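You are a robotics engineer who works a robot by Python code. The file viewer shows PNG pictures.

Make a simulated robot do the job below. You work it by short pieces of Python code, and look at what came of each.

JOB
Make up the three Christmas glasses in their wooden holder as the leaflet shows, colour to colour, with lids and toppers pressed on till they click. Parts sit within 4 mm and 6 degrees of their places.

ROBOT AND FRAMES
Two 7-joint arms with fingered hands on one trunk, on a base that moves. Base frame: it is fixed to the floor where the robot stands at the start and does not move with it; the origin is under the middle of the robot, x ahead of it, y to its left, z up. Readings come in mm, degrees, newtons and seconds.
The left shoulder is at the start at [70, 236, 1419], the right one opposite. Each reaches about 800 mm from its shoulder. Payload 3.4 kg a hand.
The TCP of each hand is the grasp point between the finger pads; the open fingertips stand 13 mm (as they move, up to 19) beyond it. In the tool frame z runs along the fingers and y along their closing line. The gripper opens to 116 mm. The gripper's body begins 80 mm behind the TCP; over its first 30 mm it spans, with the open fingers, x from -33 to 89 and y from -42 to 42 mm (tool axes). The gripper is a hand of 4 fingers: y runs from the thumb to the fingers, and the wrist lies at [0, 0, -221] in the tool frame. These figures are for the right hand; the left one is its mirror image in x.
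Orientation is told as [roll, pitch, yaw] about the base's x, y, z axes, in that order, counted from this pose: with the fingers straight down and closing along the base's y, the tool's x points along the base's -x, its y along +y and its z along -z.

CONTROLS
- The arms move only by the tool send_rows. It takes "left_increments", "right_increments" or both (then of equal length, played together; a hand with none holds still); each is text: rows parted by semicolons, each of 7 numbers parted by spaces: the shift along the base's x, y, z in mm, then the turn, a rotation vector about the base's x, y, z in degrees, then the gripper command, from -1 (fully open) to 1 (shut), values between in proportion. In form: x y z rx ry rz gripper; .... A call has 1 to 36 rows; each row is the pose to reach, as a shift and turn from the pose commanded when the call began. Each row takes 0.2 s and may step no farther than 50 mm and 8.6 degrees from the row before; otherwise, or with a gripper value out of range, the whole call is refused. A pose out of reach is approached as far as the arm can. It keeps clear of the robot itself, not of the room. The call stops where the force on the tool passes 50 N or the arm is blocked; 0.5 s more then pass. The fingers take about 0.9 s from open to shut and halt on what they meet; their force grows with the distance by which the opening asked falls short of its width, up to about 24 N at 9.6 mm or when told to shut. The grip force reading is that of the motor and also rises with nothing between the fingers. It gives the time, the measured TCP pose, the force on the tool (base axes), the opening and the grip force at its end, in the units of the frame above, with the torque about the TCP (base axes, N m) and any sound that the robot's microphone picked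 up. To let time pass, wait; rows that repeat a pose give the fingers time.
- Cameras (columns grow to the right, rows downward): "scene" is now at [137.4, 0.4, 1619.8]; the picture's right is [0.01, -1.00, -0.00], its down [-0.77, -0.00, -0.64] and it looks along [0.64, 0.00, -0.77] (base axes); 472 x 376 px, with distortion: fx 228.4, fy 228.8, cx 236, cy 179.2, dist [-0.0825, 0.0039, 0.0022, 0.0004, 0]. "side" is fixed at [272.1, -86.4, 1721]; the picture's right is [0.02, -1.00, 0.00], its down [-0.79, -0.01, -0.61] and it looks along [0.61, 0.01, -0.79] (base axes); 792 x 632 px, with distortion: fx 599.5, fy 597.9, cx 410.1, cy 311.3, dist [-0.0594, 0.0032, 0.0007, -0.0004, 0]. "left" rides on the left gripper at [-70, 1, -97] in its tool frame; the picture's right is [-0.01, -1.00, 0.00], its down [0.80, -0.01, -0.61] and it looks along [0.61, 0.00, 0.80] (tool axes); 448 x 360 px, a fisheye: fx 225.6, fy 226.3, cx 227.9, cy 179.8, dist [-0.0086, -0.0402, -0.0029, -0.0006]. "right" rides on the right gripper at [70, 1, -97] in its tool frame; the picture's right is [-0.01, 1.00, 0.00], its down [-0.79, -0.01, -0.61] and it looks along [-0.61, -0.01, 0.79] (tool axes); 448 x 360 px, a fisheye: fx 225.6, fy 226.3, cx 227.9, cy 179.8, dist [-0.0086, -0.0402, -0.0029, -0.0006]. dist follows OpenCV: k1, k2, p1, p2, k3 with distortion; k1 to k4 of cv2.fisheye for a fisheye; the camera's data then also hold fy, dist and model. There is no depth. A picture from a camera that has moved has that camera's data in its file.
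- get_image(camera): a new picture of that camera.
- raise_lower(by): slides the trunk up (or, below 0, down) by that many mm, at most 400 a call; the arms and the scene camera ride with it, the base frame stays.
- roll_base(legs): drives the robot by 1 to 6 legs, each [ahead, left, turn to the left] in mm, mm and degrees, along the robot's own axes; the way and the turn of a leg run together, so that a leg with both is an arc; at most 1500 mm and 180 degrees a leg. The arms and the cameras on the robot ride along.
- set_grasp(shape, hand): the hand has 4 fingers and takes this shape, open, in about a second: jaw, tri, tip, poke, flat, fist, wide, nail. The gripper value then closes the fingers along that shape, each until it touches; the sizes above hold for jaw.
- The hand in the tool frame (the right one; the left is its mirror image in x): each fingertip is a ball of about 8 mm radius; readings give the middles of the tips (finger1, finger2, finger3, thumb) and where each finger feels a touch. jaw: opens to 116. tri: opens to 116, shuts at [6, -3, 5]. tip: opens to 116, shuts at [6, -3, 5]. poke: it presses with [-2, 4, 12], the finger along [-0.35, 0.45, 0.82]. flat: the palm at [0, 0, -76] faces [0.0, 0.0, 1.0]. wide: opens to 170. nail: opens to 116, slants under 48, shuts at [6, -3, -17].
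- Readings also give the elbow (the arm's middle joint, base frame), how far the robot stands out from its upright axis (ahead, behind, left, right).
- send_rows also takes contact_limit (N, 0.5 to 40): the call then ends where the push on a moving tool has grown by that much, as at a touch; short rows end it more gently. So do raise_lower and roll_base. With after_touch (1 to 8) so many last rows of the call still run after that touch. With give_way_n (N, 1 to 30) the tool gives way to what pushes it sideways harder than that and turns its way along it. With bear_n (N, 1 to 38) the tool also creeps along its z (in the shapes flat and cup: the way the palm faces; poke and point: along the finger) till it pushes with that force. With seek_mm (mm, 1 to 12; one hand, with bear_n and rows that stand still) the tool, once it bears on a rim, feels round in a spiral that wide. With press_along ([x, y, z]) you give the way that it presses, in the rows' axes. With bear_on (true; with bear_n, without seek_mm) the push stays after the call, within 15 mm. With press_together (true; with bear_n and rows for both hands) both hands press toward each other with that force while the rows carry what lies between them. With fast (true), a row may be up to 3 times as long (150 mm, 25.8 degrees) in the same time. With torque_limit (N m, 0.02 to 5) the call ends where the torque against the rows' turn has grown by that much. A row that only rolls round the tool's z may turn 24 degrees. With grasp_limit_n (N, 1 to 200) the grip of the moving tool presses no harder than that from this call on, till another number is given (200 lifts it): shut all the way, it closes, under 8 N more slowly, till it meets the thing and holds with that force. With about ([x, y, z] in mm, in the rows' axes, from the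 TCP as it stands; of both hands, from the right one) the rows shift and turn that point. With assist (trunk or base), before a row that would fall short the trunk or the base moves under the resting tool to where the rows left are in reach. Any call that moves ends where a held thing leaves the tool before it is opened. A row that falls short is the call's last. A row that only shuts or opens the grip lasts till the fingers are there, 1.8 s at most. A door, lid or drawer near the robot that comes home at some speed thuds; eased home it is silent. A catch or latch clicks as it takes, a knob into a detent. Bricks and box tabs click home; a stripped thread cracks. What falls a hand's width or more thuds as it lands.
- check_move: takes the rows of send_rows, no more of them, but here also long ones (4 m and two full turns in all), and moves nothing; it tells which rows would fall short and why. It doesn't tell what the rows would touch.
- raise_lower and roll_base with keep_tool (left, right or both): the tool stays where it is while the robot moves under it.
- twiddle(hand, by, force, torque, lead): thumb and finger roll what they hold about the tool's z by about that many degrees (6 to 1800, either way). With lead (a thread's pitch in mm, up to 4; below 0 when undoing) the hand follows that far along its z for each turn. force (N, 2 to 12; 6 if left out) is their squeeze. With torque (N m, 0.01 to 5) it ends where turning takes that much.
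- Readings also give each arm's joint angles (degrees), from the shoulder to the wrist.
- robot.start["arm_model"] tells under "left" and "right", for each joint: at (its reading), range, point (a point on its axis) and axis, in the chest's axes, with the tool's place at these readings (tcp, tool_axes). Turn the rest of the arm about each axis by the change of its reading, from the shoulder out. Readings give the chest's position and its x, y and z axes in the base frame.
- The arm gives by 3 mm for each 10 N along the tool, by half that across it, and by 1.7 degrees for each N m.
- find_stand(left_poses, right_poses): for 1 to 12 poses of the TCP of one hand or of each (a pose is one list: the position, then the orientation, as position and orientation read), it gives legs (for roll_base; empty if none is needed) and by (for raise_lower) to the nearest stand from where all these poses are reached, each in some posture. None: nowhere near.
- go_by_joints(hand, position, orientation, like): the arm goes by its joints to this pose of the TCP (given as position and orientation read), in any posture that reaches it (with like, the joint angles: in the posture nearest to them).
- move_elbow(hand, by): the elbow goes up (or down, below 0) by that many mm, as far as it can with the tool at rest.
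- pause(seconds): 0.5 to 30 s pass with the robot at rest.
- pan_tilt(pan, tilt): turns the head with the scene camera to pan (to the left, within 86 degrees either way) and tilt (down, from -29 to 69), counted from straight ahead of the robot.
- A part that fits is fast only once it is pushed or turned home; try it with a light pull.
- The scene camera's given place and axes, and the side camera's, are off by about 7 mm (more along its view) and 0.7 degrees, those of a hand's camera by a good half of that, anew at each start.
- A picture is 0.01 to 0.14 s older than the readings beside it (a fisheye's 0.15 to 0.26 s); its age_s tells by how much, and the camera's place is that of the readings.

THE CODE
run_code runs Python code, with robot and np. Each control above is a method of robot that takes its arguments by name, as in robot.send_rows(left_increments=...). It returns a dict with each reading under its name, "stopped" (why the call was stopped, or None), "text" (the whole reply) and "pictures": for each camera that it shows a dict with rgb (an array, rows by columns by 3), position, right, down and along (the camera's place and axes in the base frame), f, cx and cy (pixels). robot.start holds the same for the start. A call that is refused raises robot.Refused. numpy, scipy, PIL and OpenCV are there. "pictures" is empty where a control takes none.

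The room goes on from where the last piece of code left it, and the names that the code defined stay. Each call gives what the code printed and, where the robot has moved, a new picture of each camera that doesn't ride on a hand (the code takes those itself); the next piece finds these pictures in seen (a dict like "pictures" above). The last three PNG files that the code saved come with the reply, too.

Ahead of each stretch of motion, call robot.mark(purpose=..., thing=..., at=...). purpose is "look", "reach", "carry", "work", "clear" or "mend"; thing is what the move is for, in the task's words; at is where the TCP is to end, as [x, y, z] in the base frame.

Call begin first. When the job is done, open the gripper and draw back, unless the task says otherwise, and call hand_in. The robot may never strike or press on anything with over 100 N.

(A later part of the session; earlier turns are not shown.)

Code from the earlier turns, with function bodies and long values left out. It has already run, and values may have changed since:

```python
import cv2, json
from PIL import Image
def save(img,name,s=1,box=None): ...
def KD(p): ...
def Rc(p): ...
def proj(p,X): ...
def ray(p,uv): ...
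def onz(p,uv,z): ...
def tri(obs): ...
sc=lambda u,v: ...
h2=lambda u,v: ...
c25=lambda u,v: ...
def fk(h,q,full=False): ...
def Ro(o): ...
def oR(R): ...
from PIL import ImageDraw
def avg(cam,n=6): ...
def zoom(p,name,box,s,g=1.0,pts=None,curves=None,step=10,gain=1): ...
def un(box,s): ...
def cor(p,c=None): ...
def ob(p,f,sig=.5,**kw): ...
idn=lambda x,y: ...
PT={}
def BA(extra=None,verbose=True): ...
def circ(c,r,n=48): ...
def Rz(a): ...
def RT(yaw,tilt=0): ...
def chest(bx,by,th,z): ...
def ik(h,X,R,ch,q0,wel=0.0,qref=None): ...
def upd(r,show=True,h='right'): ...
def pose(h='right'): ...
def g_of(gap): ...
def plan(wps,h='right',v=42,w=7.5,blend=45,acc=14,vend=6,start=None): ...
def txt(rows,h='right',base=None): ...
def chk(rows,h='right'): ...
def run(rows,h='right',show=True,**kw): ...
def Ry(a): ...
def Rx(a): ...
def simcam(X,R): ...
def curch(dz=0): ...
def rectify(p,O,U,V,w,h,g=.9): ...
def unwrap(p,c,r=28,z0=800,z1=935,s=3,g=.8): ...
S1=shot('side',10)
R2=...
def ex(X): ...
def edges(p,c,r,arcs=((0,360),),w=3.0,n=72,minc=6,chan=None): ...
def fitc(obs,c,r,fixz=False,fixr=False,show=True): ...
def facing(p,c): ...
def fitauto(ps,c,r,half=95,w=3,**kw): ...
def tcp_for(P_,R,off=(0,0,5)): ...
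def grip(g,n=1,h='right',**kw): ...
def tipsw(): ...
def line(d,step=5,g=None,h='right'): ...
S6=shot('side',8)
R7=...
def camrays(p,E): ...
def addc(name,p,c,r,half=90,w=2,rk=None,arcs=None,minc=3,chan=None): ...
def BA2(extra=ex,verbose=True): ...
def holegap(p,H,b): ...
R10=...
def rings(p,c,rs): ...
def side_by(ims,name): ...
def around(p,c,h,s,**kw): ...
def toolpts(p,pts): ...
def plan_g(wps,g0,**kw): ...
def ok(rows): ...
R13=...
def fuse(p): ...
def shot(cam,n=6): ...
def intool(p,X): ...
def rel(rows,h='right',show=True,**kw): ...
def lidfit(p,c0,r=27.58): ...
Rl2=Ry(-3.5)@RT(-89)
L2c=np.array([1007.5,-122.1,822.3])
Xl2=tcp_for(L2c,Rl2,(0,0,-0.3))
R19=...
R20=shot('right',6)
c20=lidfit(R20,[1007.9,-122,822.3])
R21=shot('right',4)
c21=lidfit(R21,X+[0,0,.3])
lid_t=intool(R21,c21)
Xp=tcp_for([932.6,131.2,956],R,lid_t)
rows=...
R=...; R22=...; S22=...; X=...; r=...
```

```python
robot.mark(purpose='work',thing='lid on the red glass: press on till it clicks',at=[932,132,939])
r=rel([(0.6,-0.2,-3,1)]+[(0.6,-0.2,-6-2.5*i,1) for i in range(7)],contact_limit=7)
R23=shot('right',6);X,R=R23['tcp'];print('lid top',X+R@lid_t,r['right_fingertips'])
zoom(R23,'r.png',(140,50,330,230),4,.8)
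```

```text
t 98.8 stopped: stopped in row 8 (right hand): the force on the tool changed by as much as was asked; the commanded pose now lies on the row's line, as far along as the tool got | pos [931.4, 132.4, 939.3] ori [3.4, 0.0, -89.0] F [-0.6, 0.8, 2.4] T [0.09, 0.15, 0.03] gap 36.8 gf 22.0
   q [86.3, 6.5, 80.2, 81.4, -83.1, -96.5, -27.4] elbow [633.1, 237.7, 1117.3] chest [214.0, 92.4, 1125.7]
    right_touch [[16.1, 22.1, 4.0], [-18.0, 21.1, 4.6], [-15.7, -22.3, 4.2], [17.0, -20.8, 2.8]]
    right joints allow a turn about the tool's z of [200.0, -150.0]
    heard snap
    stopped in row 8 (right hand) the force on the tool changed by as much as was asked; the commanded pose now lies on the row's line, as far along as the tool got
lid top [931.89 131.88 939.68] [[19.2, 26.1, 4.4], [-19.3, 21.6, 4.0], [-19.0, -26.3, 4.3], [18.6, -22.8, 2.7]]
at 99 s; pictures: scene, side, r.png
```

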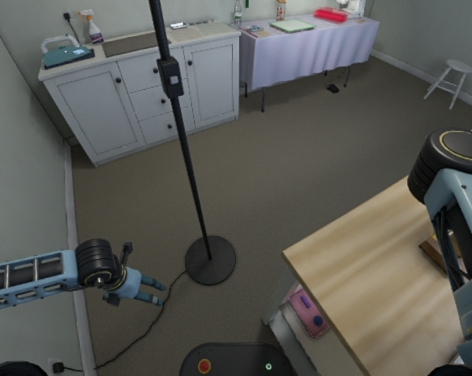

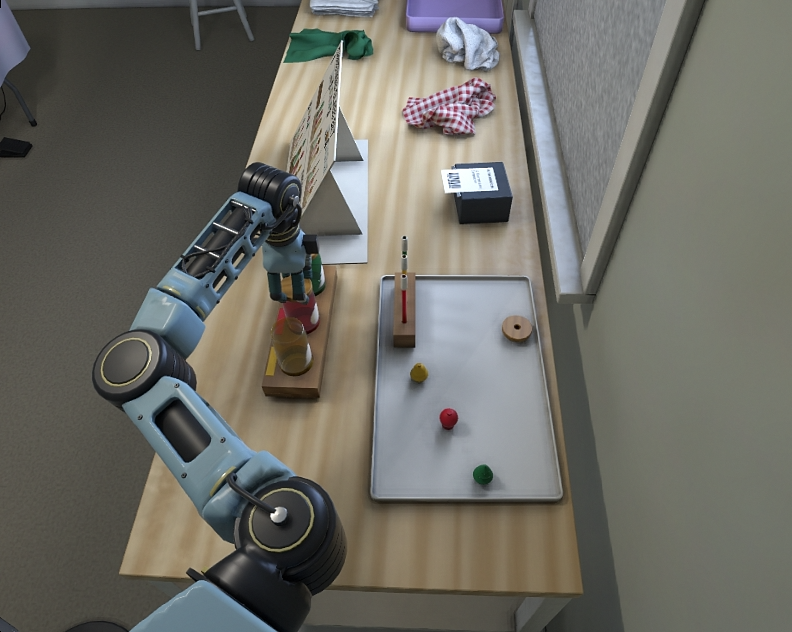

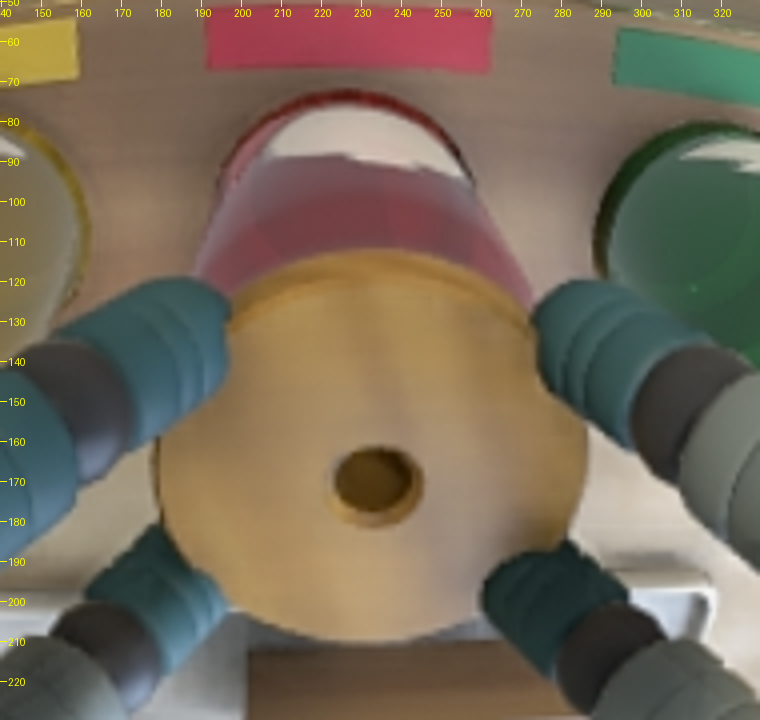

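```python
def unw(p,c,r=28,a0=20,a1=160,z0=835,z1=915,s=7,g=.8):
    a=np.radians(np.arange(a0,a1,1/s));z=np.arange(z1,z0,-1/3.5)
    A,Z=np.meshgrid(a,z);X=np.stack([c[0]+r*np.cos(A),c[1]+r*np.sin(A),Z],-1)
    m=proj(cor(p),X.reshape(-1,3)).reshape(*A.shape,2).astype(np.float32)
    im=cv2.remap(np.asarray(p['rgb'],np.float32),m[...,0],m[...,1],cv2.INTER_CUBIC)
    im=Image.fromarray((255*(np.clip(im,0,255)/255)**g).astype(np.uint8));d=ImageDraw.Draw(im)
    for k in range(a0,a1,10):
        x=(k-a0)*s;d.line([x,0,x,8 if k%180!=90 else 400],fill='yellow');d.text((x-6,10),str(k),fill='yellow')
    return np.array(im)
save(np.vstack([unw(R22,c) for c in ([1020.5,131],[932.4,132.3],[845,133])]),'u1.png')
save(np.vstack([unw(R13,[845,133],a0=200,a1=340),unw(R10,[1020.5,131],a0=200,a1=340),unw(R7,[1020.5,131],a0=200,a1=340)]),'u2.png')
zoom(R22,'r.png',(80,30,380,150),4,.8)
```

```text
at 99 s; pictures: u1.png, u2.png, r.png
```

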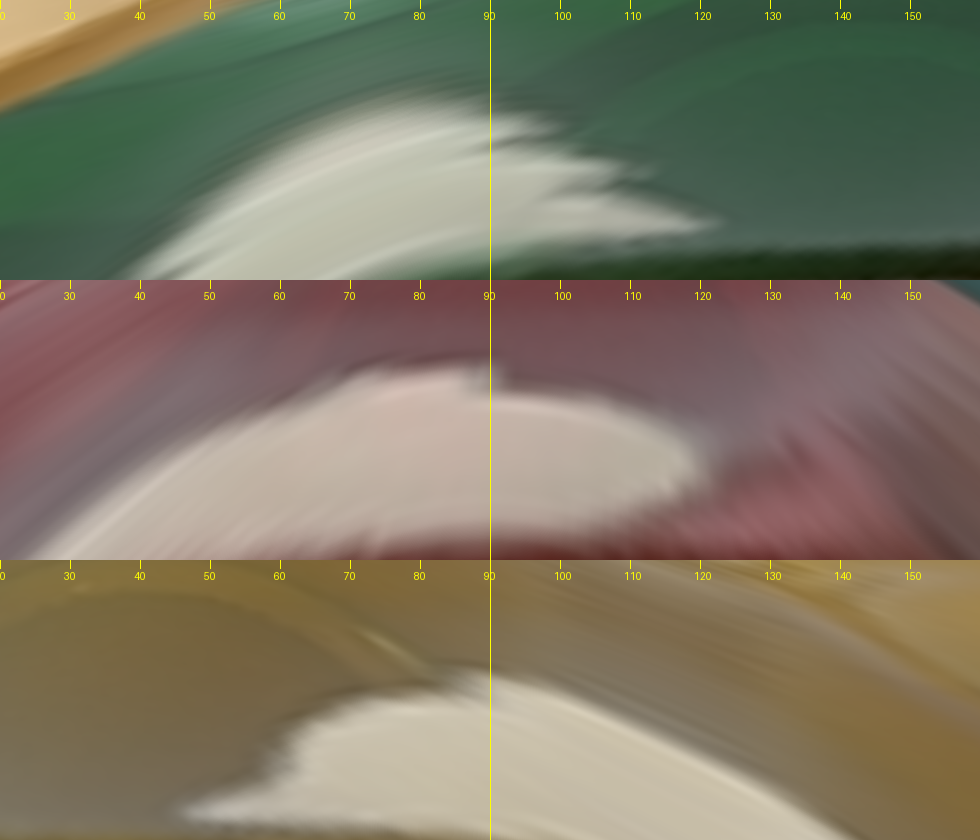

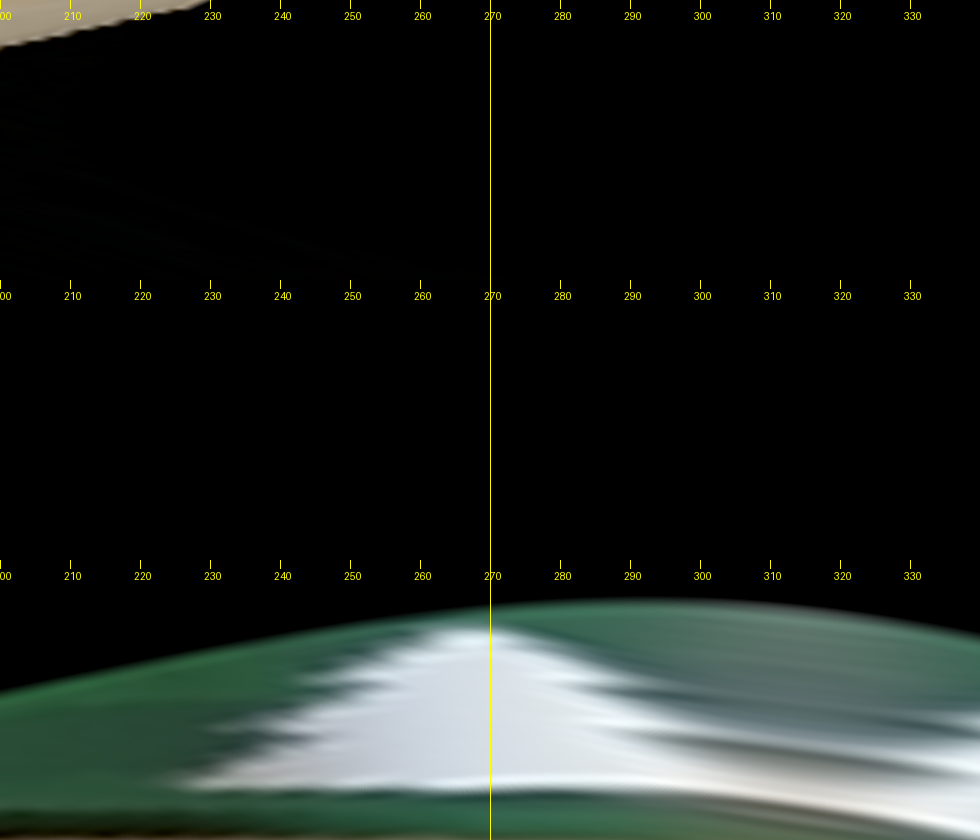

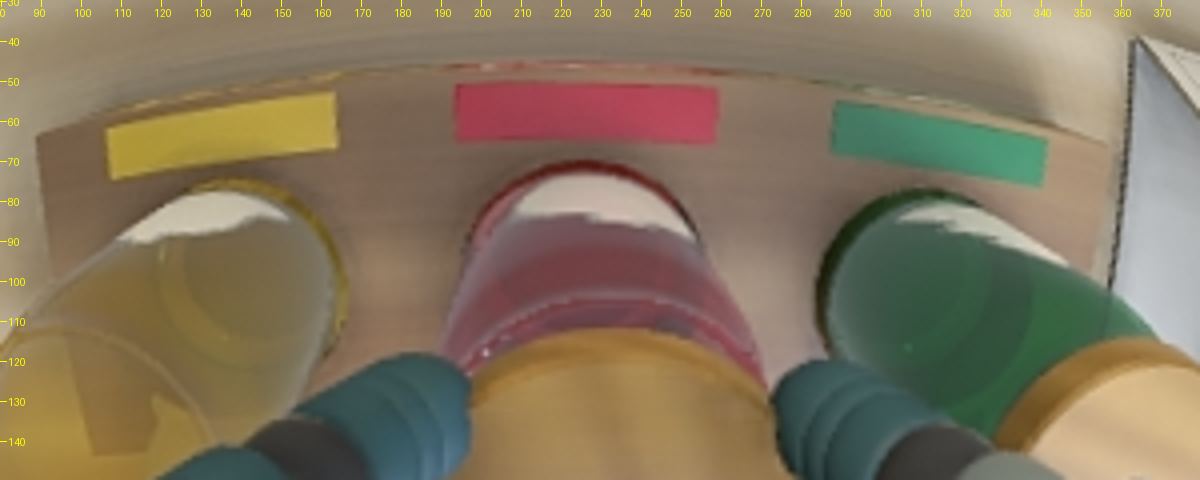

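```python
S23=shot('side',10)
save(np.vstack([unw(S22,c,a0=190,a1=330) for c in ([1020.5,131],[932.4,131.5],[845,133])]),'u1.png')
save(np.vstack([unw(S1,[836.9,-260.7],a0=110,a1=250,z0=825,z1=905),unw(S6,[844.3,-159.6],a0=160,a1=300,z0=825,z1=905),unw(R2,[844.3,-159.6],a0=0,a1=140,z0=825,z1=905),unw(R23,[932,132])]),'u2.png')
```

```text
at 99 s; pictures: u1.png, u2.png
```

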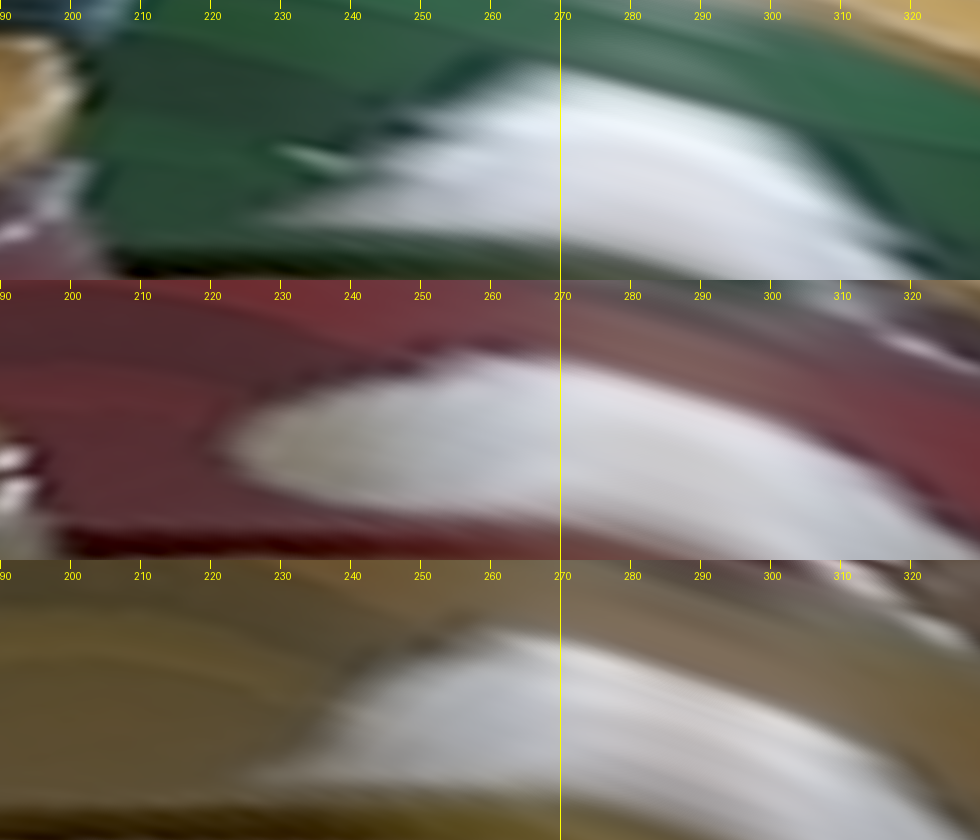

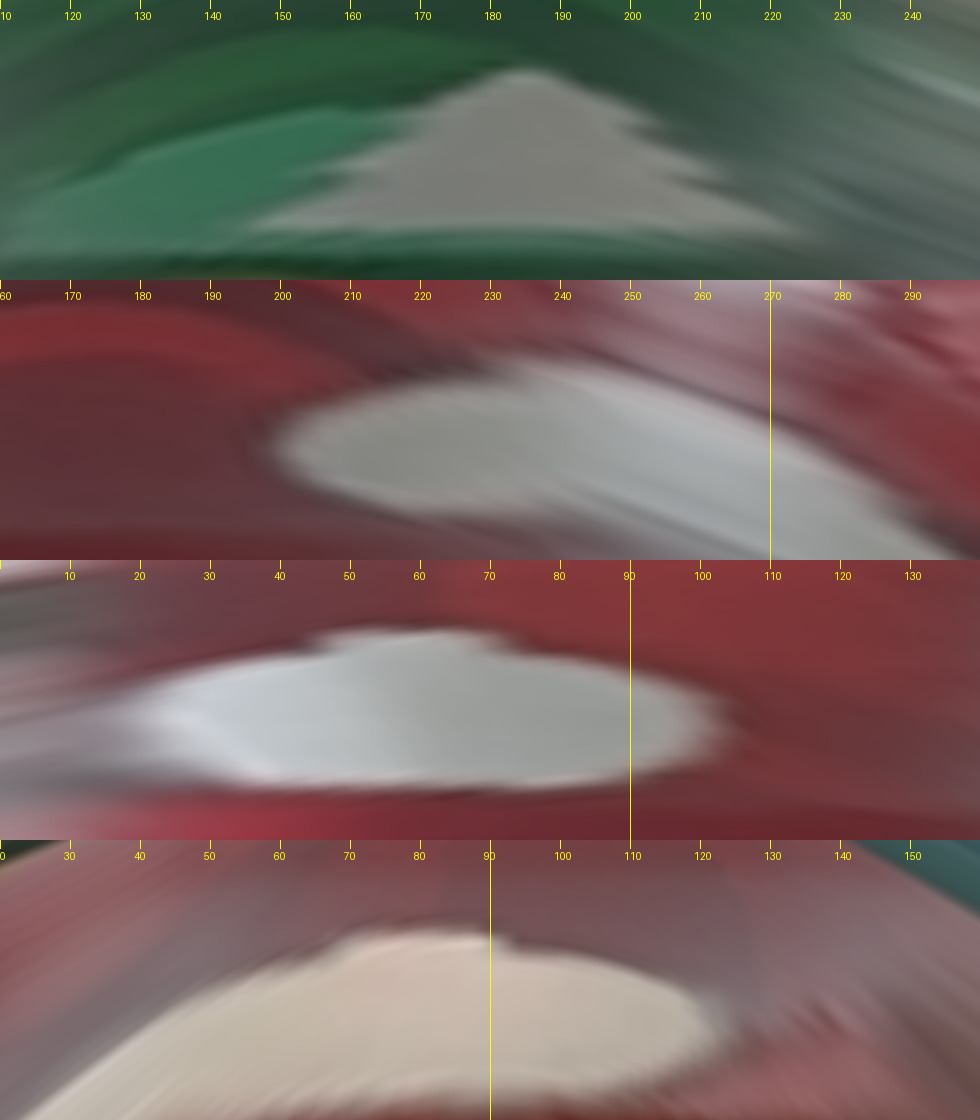

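```python
robot.mark(purpose='work',thing='lid on the red glass: light pull, turning the motif to the front',at=[932,132,940])
r=rel([(0,0,2.5,0,0,0,1),(0,0,4.5,0,0,2,1),(0,0,4.5,0,0,6,1),(0,0,4.5,0,0,8.5,1),(0,0,4.5,0,0,8.5,1),(0,0,4.5,0,0,8.5,1)])
R24=shot('right',6);S24=shot('side',6);X,R=R24['tcp'];c=X+R@lid_t
save(np.vstack([unw(R24,c),unw(S24,c,a0=190,a1=330)]),'u1.png')
zoom(R24,'r.png',(140,50,330,230),4,.8)
```

```text
t 100.6 stopped: None | pos [932.0, 130.8, 941.6] ori [3.3, -0.2, -80.4] F [-1.2, -0.1, -0.7] T [0.02, 0.06, 0.0] gap 36.8 gf 22.3
   q [86.3, 6.6, 79.6, 81.5, -82.7, -97.3, -36.1] elbow [634.2, 236.1, 1115.1] chest [214.6, 92.2, 1125.8]
    right_mean force [-0.36, 0.28, -1.27]
    right_touch [[15.9, 22.0, 3.5], [-17.8, 20.5, 4.2], [-16.7, -22.6, 3.8], [16.5, -21.4, 3.2]]
    right joints allow a turn about the tool's z of [200.0, -140.0]
at 101 s; pictures: scene, side, u1.png, r.png
```

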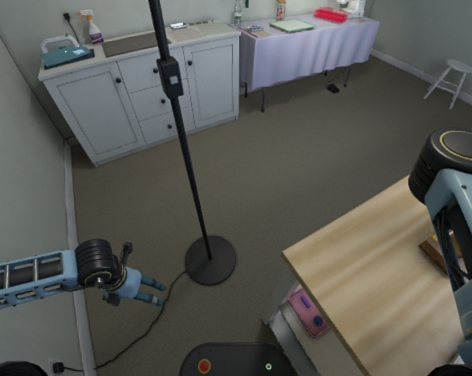

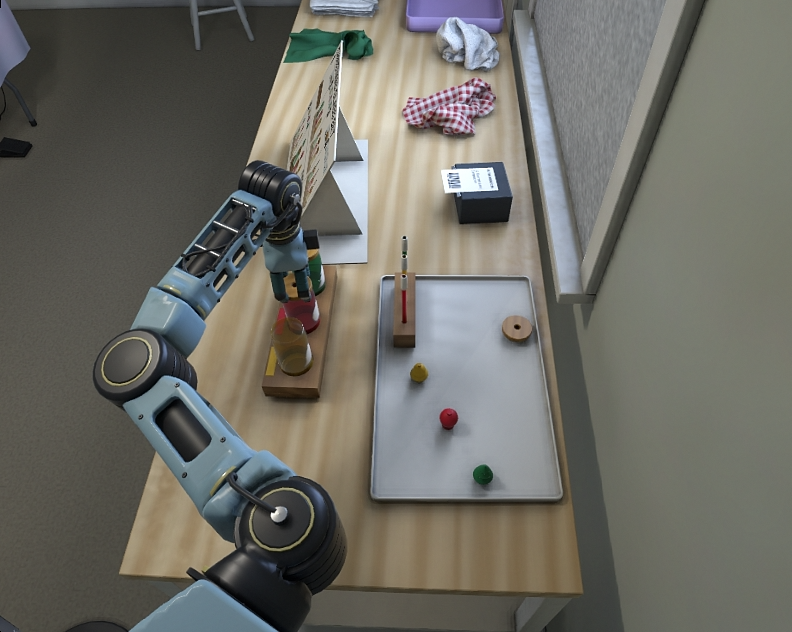

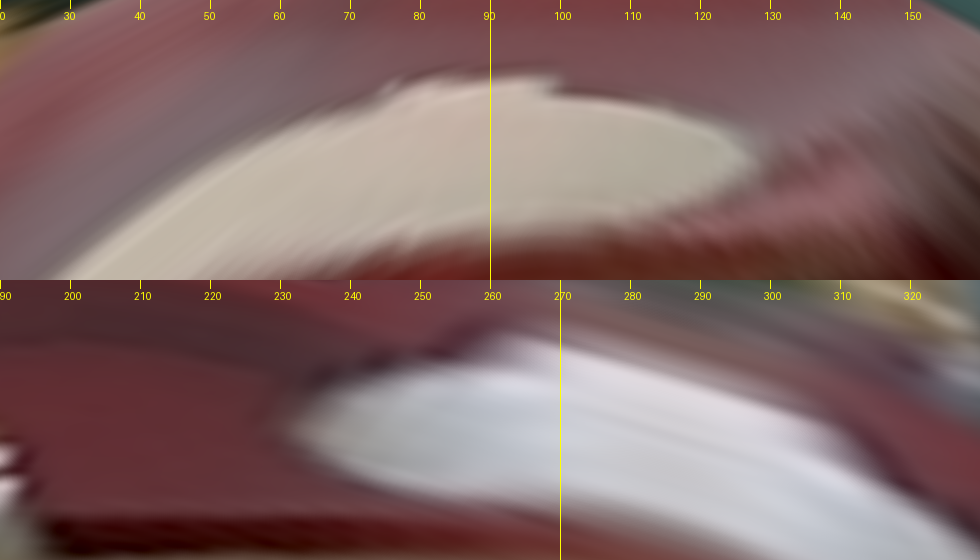

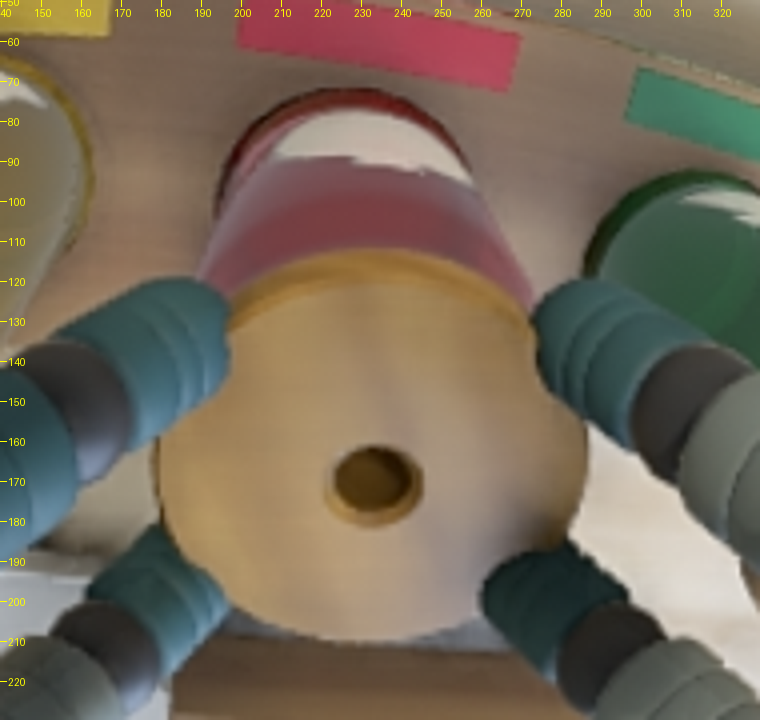

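```python
r=rel([(0,0,-2,1),(0,0,-3.2,1)])
X,R=pose();Rl3=Ry(-3)@RT(-87);L3c=np.array([940.4,-262.5,822.3]);Xl3=tcp_for(L3c,Rl3,(0,0,-0.3))
rows=plan_g([(X+[0,0,66],R,None),((925,-90,1008),Rl3,None),(Xl3+[-3,12,100],None,None),(Xl3+[0,0,36],None,g_of(60))],g_of(60),blend=40)
for X_,R_,g in rows: print(X_.round(),end=' ')
if ok(rows):
    robot.mark(purpose='clear',thing='lid on the red glass',at=(X+[0,0,62]).round().tolist())
    r=grip(g_of(60))
    robot.mark(purpose='reach',thing='third lid',at=Xl3.round().tolist())
    r=run(rows);R25=shot('right',6);S25=shot('side',6);X,R=R25['tcp']
    c25_=lidfit(R25,L3c);c25b,_=fitauto([R25],L3c,27.58,half=120,fixr=True,fixz=True);print('offset',c25b-X)
    zoom(R25,'r.png',(0,0,448,360),2,.8,step=20,curves=[proj(cor(R25),circ(c25b,27.58))])
```

```text
t 101.6 stopped: None | pos [931.7, 132.1, 940.4] ori [3.3, -0.2, -80.5] F [-0.5, -0.4, -0.3] T [0.01, 0.06, 0.01] gap 36.7 gf 22.4
   q [86.0, 6.6, 79.8, 81.4, -82.5, -97.1, -36.1] elbow [638.7, 239.2, 1114.5] chest [214.4, 92.2, 1125.8]
    right_touch [[16.0, 21.5, 3.7], [-17.2, 21.0, 4.0], [-16.2, -21.4, 3.9], [17.2, -21.0, 2.5]]
    right joints allow a turn about the tool's z of [200.0, -140.0]
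[932. 132. 953.] [932. 132. 977.] [ 931.  112. 1005.] [ 930.   72. 1007.] [ 929.   32. 1007.] [ 927.   -8. 1007.] [ 926.  -48. 1008.] [ 926.  -88. 1003.] [ 928. -125.  989.] [ 930. -161.  970.] [ 933. -196.  951.] [ 936. -230.  932.] [ 938. -251.  908.] [ 939. -258.  884.] [ 940. -261.  867.] [ 940. -262.  858.] 16 every row is in reach
t 102.8 stopped: None | pos [931.8, 132.1, 940.5] ori [3.5, -0.2, -80.6] F [0.1, -0.5, -0.3] T [0.02, 0.02, 0.0] gap 60.6 gf 0.2
   q [86.0, 6.6, 79.8, 81.6, -82.4, -97.0, -36.1] elbow [636.8, 238.7, 1112.3] chest [214.4, 92.2, 1125.8]
    right_mean force [-0.19, -0.22, -0.13]
    right joints allow a turn about the tool's z of [200.0, -140.0]
t 106.6 stopped: None | pos [941.0, -263.1, 856.4] ori [3.1, -0.2, -86.9] F [-0.1, 0.2, 0.2] T [0.01, 0.02, -0.01] gap 60.6 gf 0.1
   q [87.2, 72.1, 104.1, 39.5, -95.8, -80.2, -54.2] elbow [715.6, -50.2, 1114.9] chest [214.8, 89.8, 1125.6]
    right joints allow a turn about the tool's z of [220.0, -110.0]
c [ 941.9 -261.3  823.1] r 27.58 n 30 med 0.14
c [ 942.  -261.9  822.3] r 27.58 n 48 med 0.28
offset [  0.75   1.54 -33.85]
at 107 s; pictures: scene, side, r.png
```

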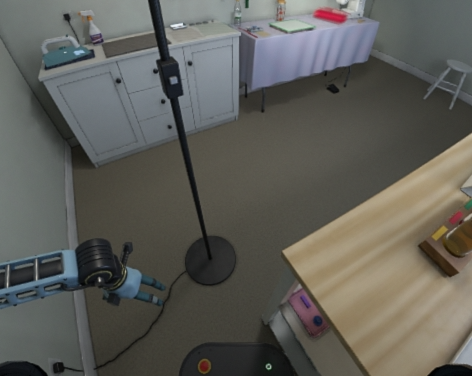

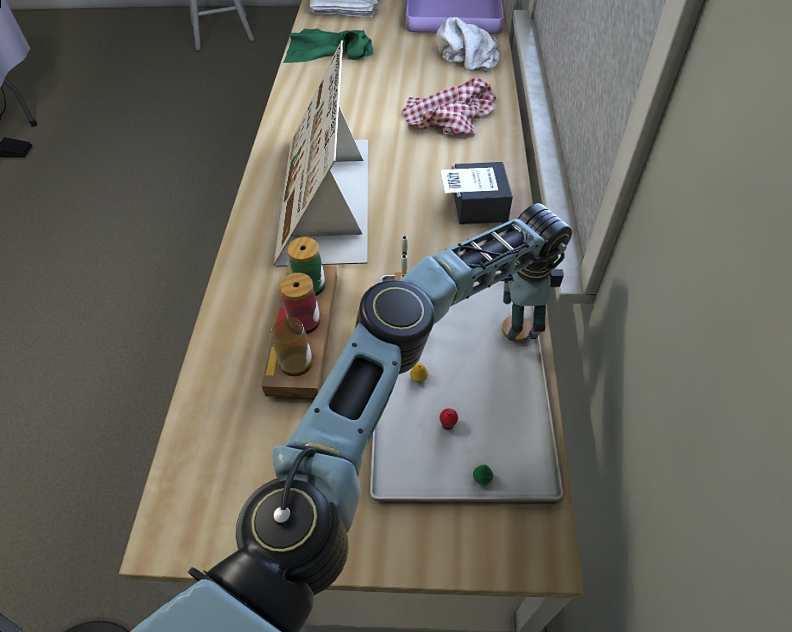

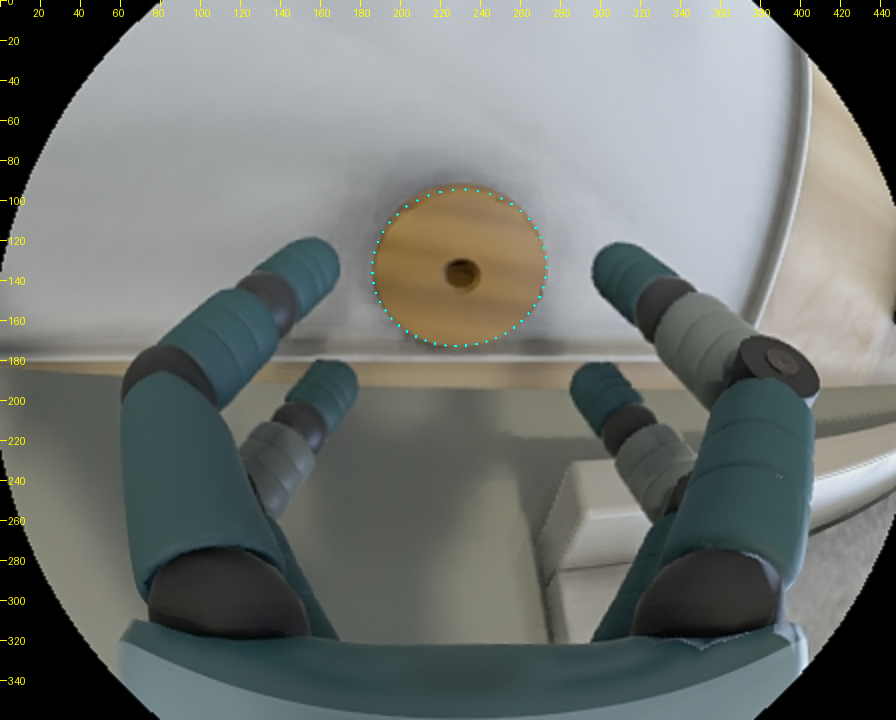

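```python
d=np.array([0.5,1.0,-34.0])
r=rel([(*(d*f),g_of(60)) for f in (.3,.65,.9,1,1)])
R26=shot('right',4);X,R=R26['tcp'];c26=lidfit(R26,[941.8,-261.8,822.5]);o=c26-X;print('offset',o)
if np.abs(o[:2]).max()<3 and -1.3<o[2]<2:
    r=grip(1,grasp_limit_n=22);print(r['right_fingertips'])
    R27=shot('right',4);X,R=R27['tcp'];c27=lidfit(R27,X+[0,0,.3]);lid_t=intool(R27,c27);print('lid in tool',lid_t)
    zoom(R27,'r.png',(140,90,330,240),4,.8,step=20,curves=[proj(cor(R27),circ(c27,27.58))])
cY,_=fitauto([S25],[845,133,929.8],26.5,half=100,fixr=True,fixz=True)
```

```text
t 107.7 stopped: None | pos [942.1, -262.1, 822.0] ori [3.1, -0.2, -86.9] F [-0.7, 0.8, 0.1] T [-0.01, -0.02, 0.01] gap 60.6 gf 0.2
   q [81.2, 73.8, 116.9, 36.5, -101.0, -75.1, -52.7] elbow [710.2, -57.5, 1105.7] chest [214.8, 89.7, 1125.6]
    right joints allow a turn about the tool's z of [220.0, -120.0]
c [ 941.7 -261.1  821.3] r 27.58 n 27 med 0.14
offset [-0.15  0.89 -0.65]
t 109.1 stopped: None | pos [942.1, -261.9, 822.1] ori [3.1, -0.2, -86.9] F [0.5, -0.2, 0.2] T [0.0, 0.0, 0.01] gap 38.0 gf 22.5
   q [81.2, 73.8, 116.8, 36.5, -101.0, -75.2, -52.7] elbow [710.2, -57.5, 1105.7] chest [214.9, 89.7, 1125.6]
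    right_mean force [-0.19, -0.1, 0.01]
    right_touch [[15.8, 22.0, 4.0], [-15.5, 23.2, 3.8], [-15.9, -22.5, 3.8], [17.0, -21.5, 4.7]]
    right joints allow a turn about the tool's z of [220.0, -120.0]
[[19.0, 25.3, 3.8], [-19.4, 27.0, 4.8], [-18.8, -27.5, 4.2], [19.6, -25.5, 4.1]]
c [ 942.4 -261.5  822.8] r 27.58 n 30 med 0.16
lid in tool [ 0.22  0.65 -0.81]
c [845.3 132.5 929.8] r 26.50 n 37 med 0.31
at 109 s; pictures: scene, side, r.png
```

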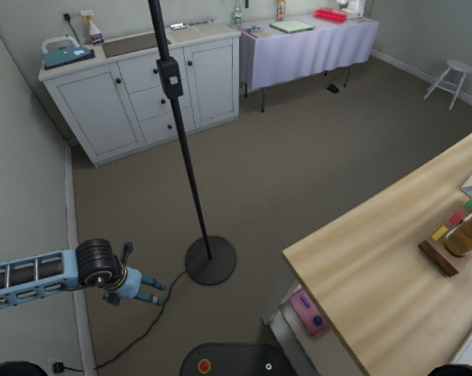

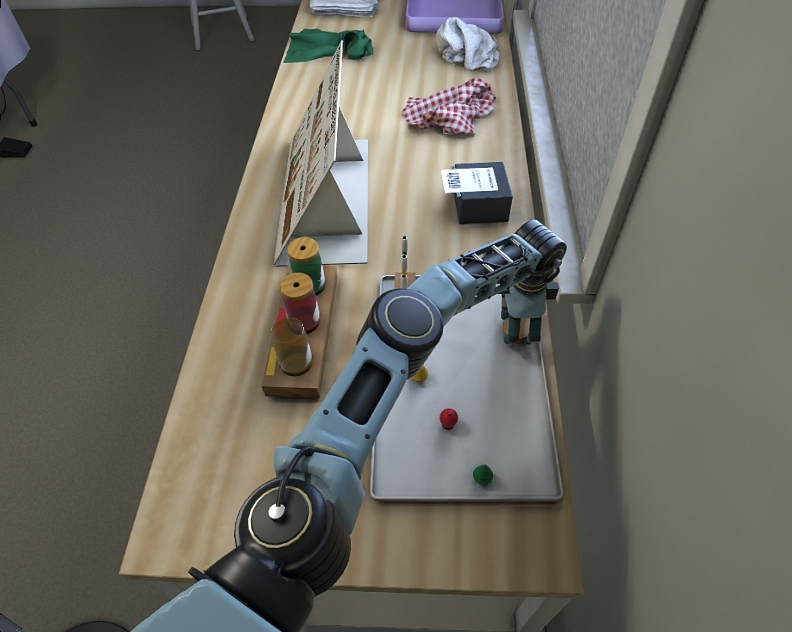

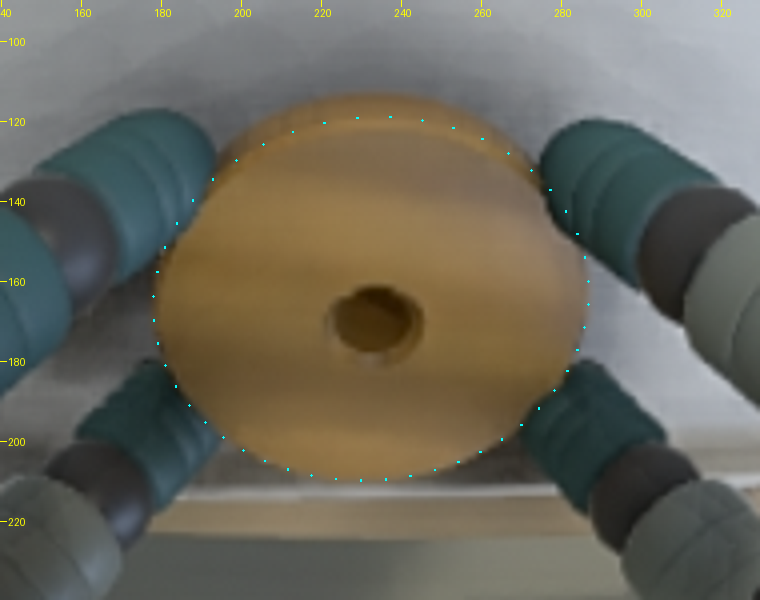

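```python
lid_t=np.array([-0.5,0.6,-0.4]);X,R=R27['tcp'];Xp=tcp_for([845.3,132.7,956],R,lid_t)
rows=plan([(X+[-4,4,55],None,None),((838,-120,965),None,None),(Xp+[0,-14,26],None,None),(Xp,None,None)],blend=50,v=40,vend=4)
for X_,R_,g in rows: print(X_.round(),end=' ')
if ok(rows):
    robot.mark(purpose='carry',thing='third lid, to the yellow glass',at=(Xp-[0,0,16]).round().tolist())
    r=run(rows);R28=shot('right',6);S28=shot('side',6);X,R=R28['tcp'];c28=X+R@lid_t;print('lid',c28)
    cur=lambda p:[proj(cor(p),circ(c28,27.58)),proj(cor(p),circ([845.3,132.7,929.8],26.5))]
    zoom(R28,'r.png',(140,50,330,230),5,.8,curves=cur(R28));zoom(S28,'s.png',(245,275,335,385),8,.8,curves=cur(S28))
    save(np.vstack([unw(R28,[845.3,132.7]),unw(S25,[845.3,132.7],a0=190,a1=330),unw(S25,[1020,131],a0=190,a1=330)]),'u1.png')
```

```text
[ 941. -261.  834.] [ 939. -258.  860.] [ 925. -240.  888.] [ 905. -212.  906.] [ 884. -184.  924.] [ 864. -156.  942.] [ 848. -125.  957.] [840. -88. 967.] [840. -49. 970.] [841. -10. 973.] [842.  28. 975.] [843.  67. 978.] [844.  98. 980.] [845. 121. 976.] [845. 129. 962.] [845. 133. 956.] 16 every row is in reach
t 113.7 stopped: None | pos [843.5, 133.0, 956.9] ori [3.1, -0.3, -86.9] F [0.5, -0.4, 0.0] T [0.02, 0.0, 0.0] gap 38.2 gf 22.2
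   q [90.2, -10.2, 80.6, 106.0, -90.9, -96.4, -38.5] elbow [569.1, 283.5, 1129.4] chest [213.4, 91.7, 1124.4]
    right_touch [[16.2, 23.4, 4.2], [-16.1, 22.9, 3.7], [-16.0, -24.0, 3.9], [17.1, -20.9, 4.2]]
    right joints allow a turn about the tool's z of [210.0, -130.0]
lid [844.9  132.92 956.75]
at 114 s; pictures: scene, side, r.png, s.png, u1.png
```

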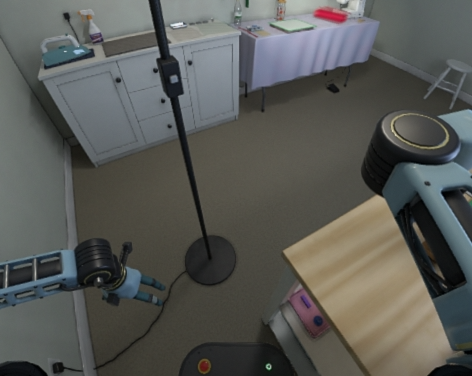

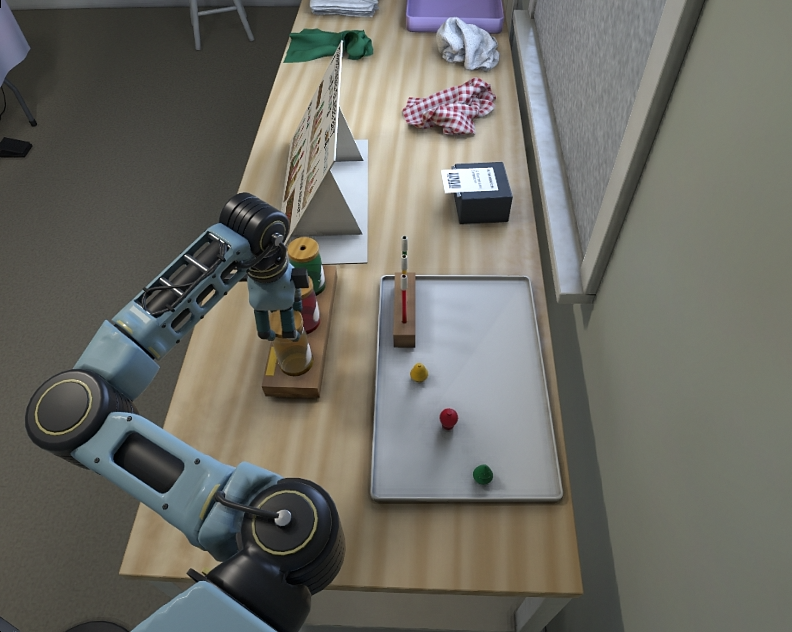

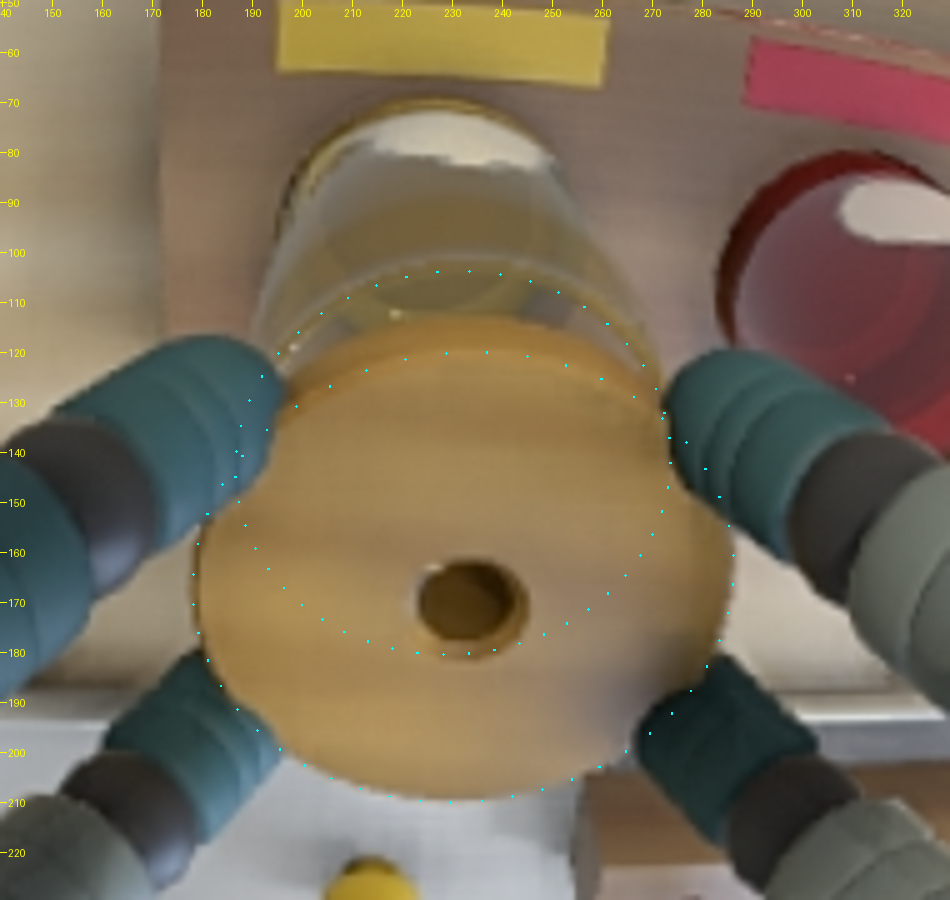

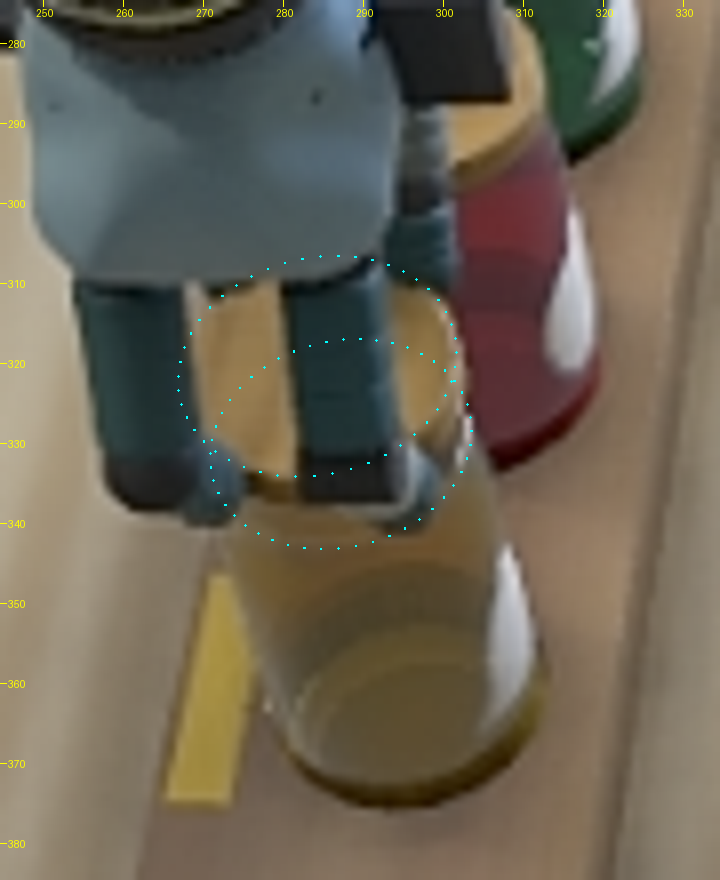

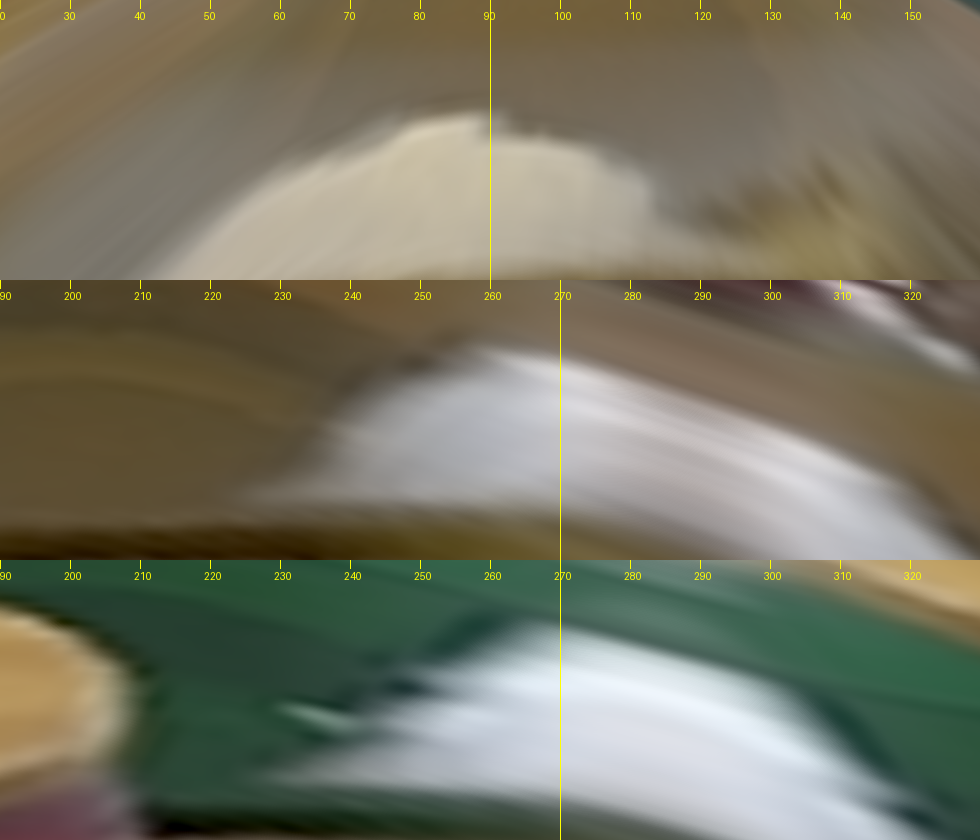

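```python
robot.mark(purpose='work',thing='lid on the yellow glass: press on till it clicks',at=[845,133,939])
r=rel([(0.3,0.9,-3,1)]+[(0.3,0.9,-6-2.5*i,1) for i in range(8)],contact_limit=7)
R29=shot('right',4);X,R=R29['tcp'];print('lid top',X+R@lid_t,r['right_fingertips'])
if 'snap' in str(r.get('heard')):
    robot.mark(purpose='work',thing='lid on the yellow glass: light pull, turning the motif to the front',at=[845,133,940])
    r=rel([(0,0,2.5,0,0,0,1),(0,0,4.5,0,0,2,1),(0,0,4.5,0,0,4,1),(0,0,4.5,0,0,4,1),(0,0,4.5,0,0,4,1)])
    R30=shot('right',6);X,R=R30['tcp']
    zoom(R30,'r.png',(140,50,330,230),4,.8);save(unw(R30,X+R@lid_t),'u1.png')
```

```text
t 116.1 stopped: stopped in row 9 (right hand): the force on the tool changed by as much as was asked; the commanded pose now lies on the row's line, as far along as the tool got | pos [844.1, 134.0, 939.9] ori [3.0, -0.2, -86.9] F [-0.2, 1.1, 1.2] T [-0.01, 0.1, -0.02] gap 38.2 gf 21.1
   q [88.6, -10.3, 82.3, 106.1, -88.9, -95.2, -38.3] elbow [569.6, 283.8, 1123.4] chest [213.0, 91.8, 1124.3]
    right_touch [[16.1, 21.6, 3.6], [-15.9, 23.1, 3.5], [-15.1, -22.9, 3.9], [16.3, -21.4, 4.7]]
    right joints allow a turn about the tool's z of [210.0, -130.0]
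    heard snap
    stopped in row 9 (right hand) the force on the tool changed by as much as was asked; the commanded pose now lies on the row's line, as far along as the tool got
lid top [844.89 133.9  940.24] [[19.0, 25.3, 3.8], [-19.4, 27.0, 4.8], [-18.8, -27.5, 4.2], [18.3, -24.8, 3.9]]
t 117.7 stopped: None | pos [843.8, 133.3, 942.8] ori [3.0, 0.1, -82.7] F [-0.9, 0.2, -0.9] T [0.01, 0.02, 0.0] gap 38.3 gf 22.0
   q [89.0, -10.2, 81.9, 106.4, -88.9, -95.6, -42.8] elbow [571.5, 284.8, 1122.0] chest [213.5, 91.8, 1124.4]
    right_mean force [-0.14, 0.11, -1.51]
    right_touch [[15.1, 23.0, 4.6], [-16.0, 23.1, 4.3], [-15.5, -23.0, 4.0], [16.4, -21.5, 4.1]]
    right joints allow a turn about the tool's z of [210.0, -130.0]
at 118 s; pictures: scene, side, r.png, u1.png
```

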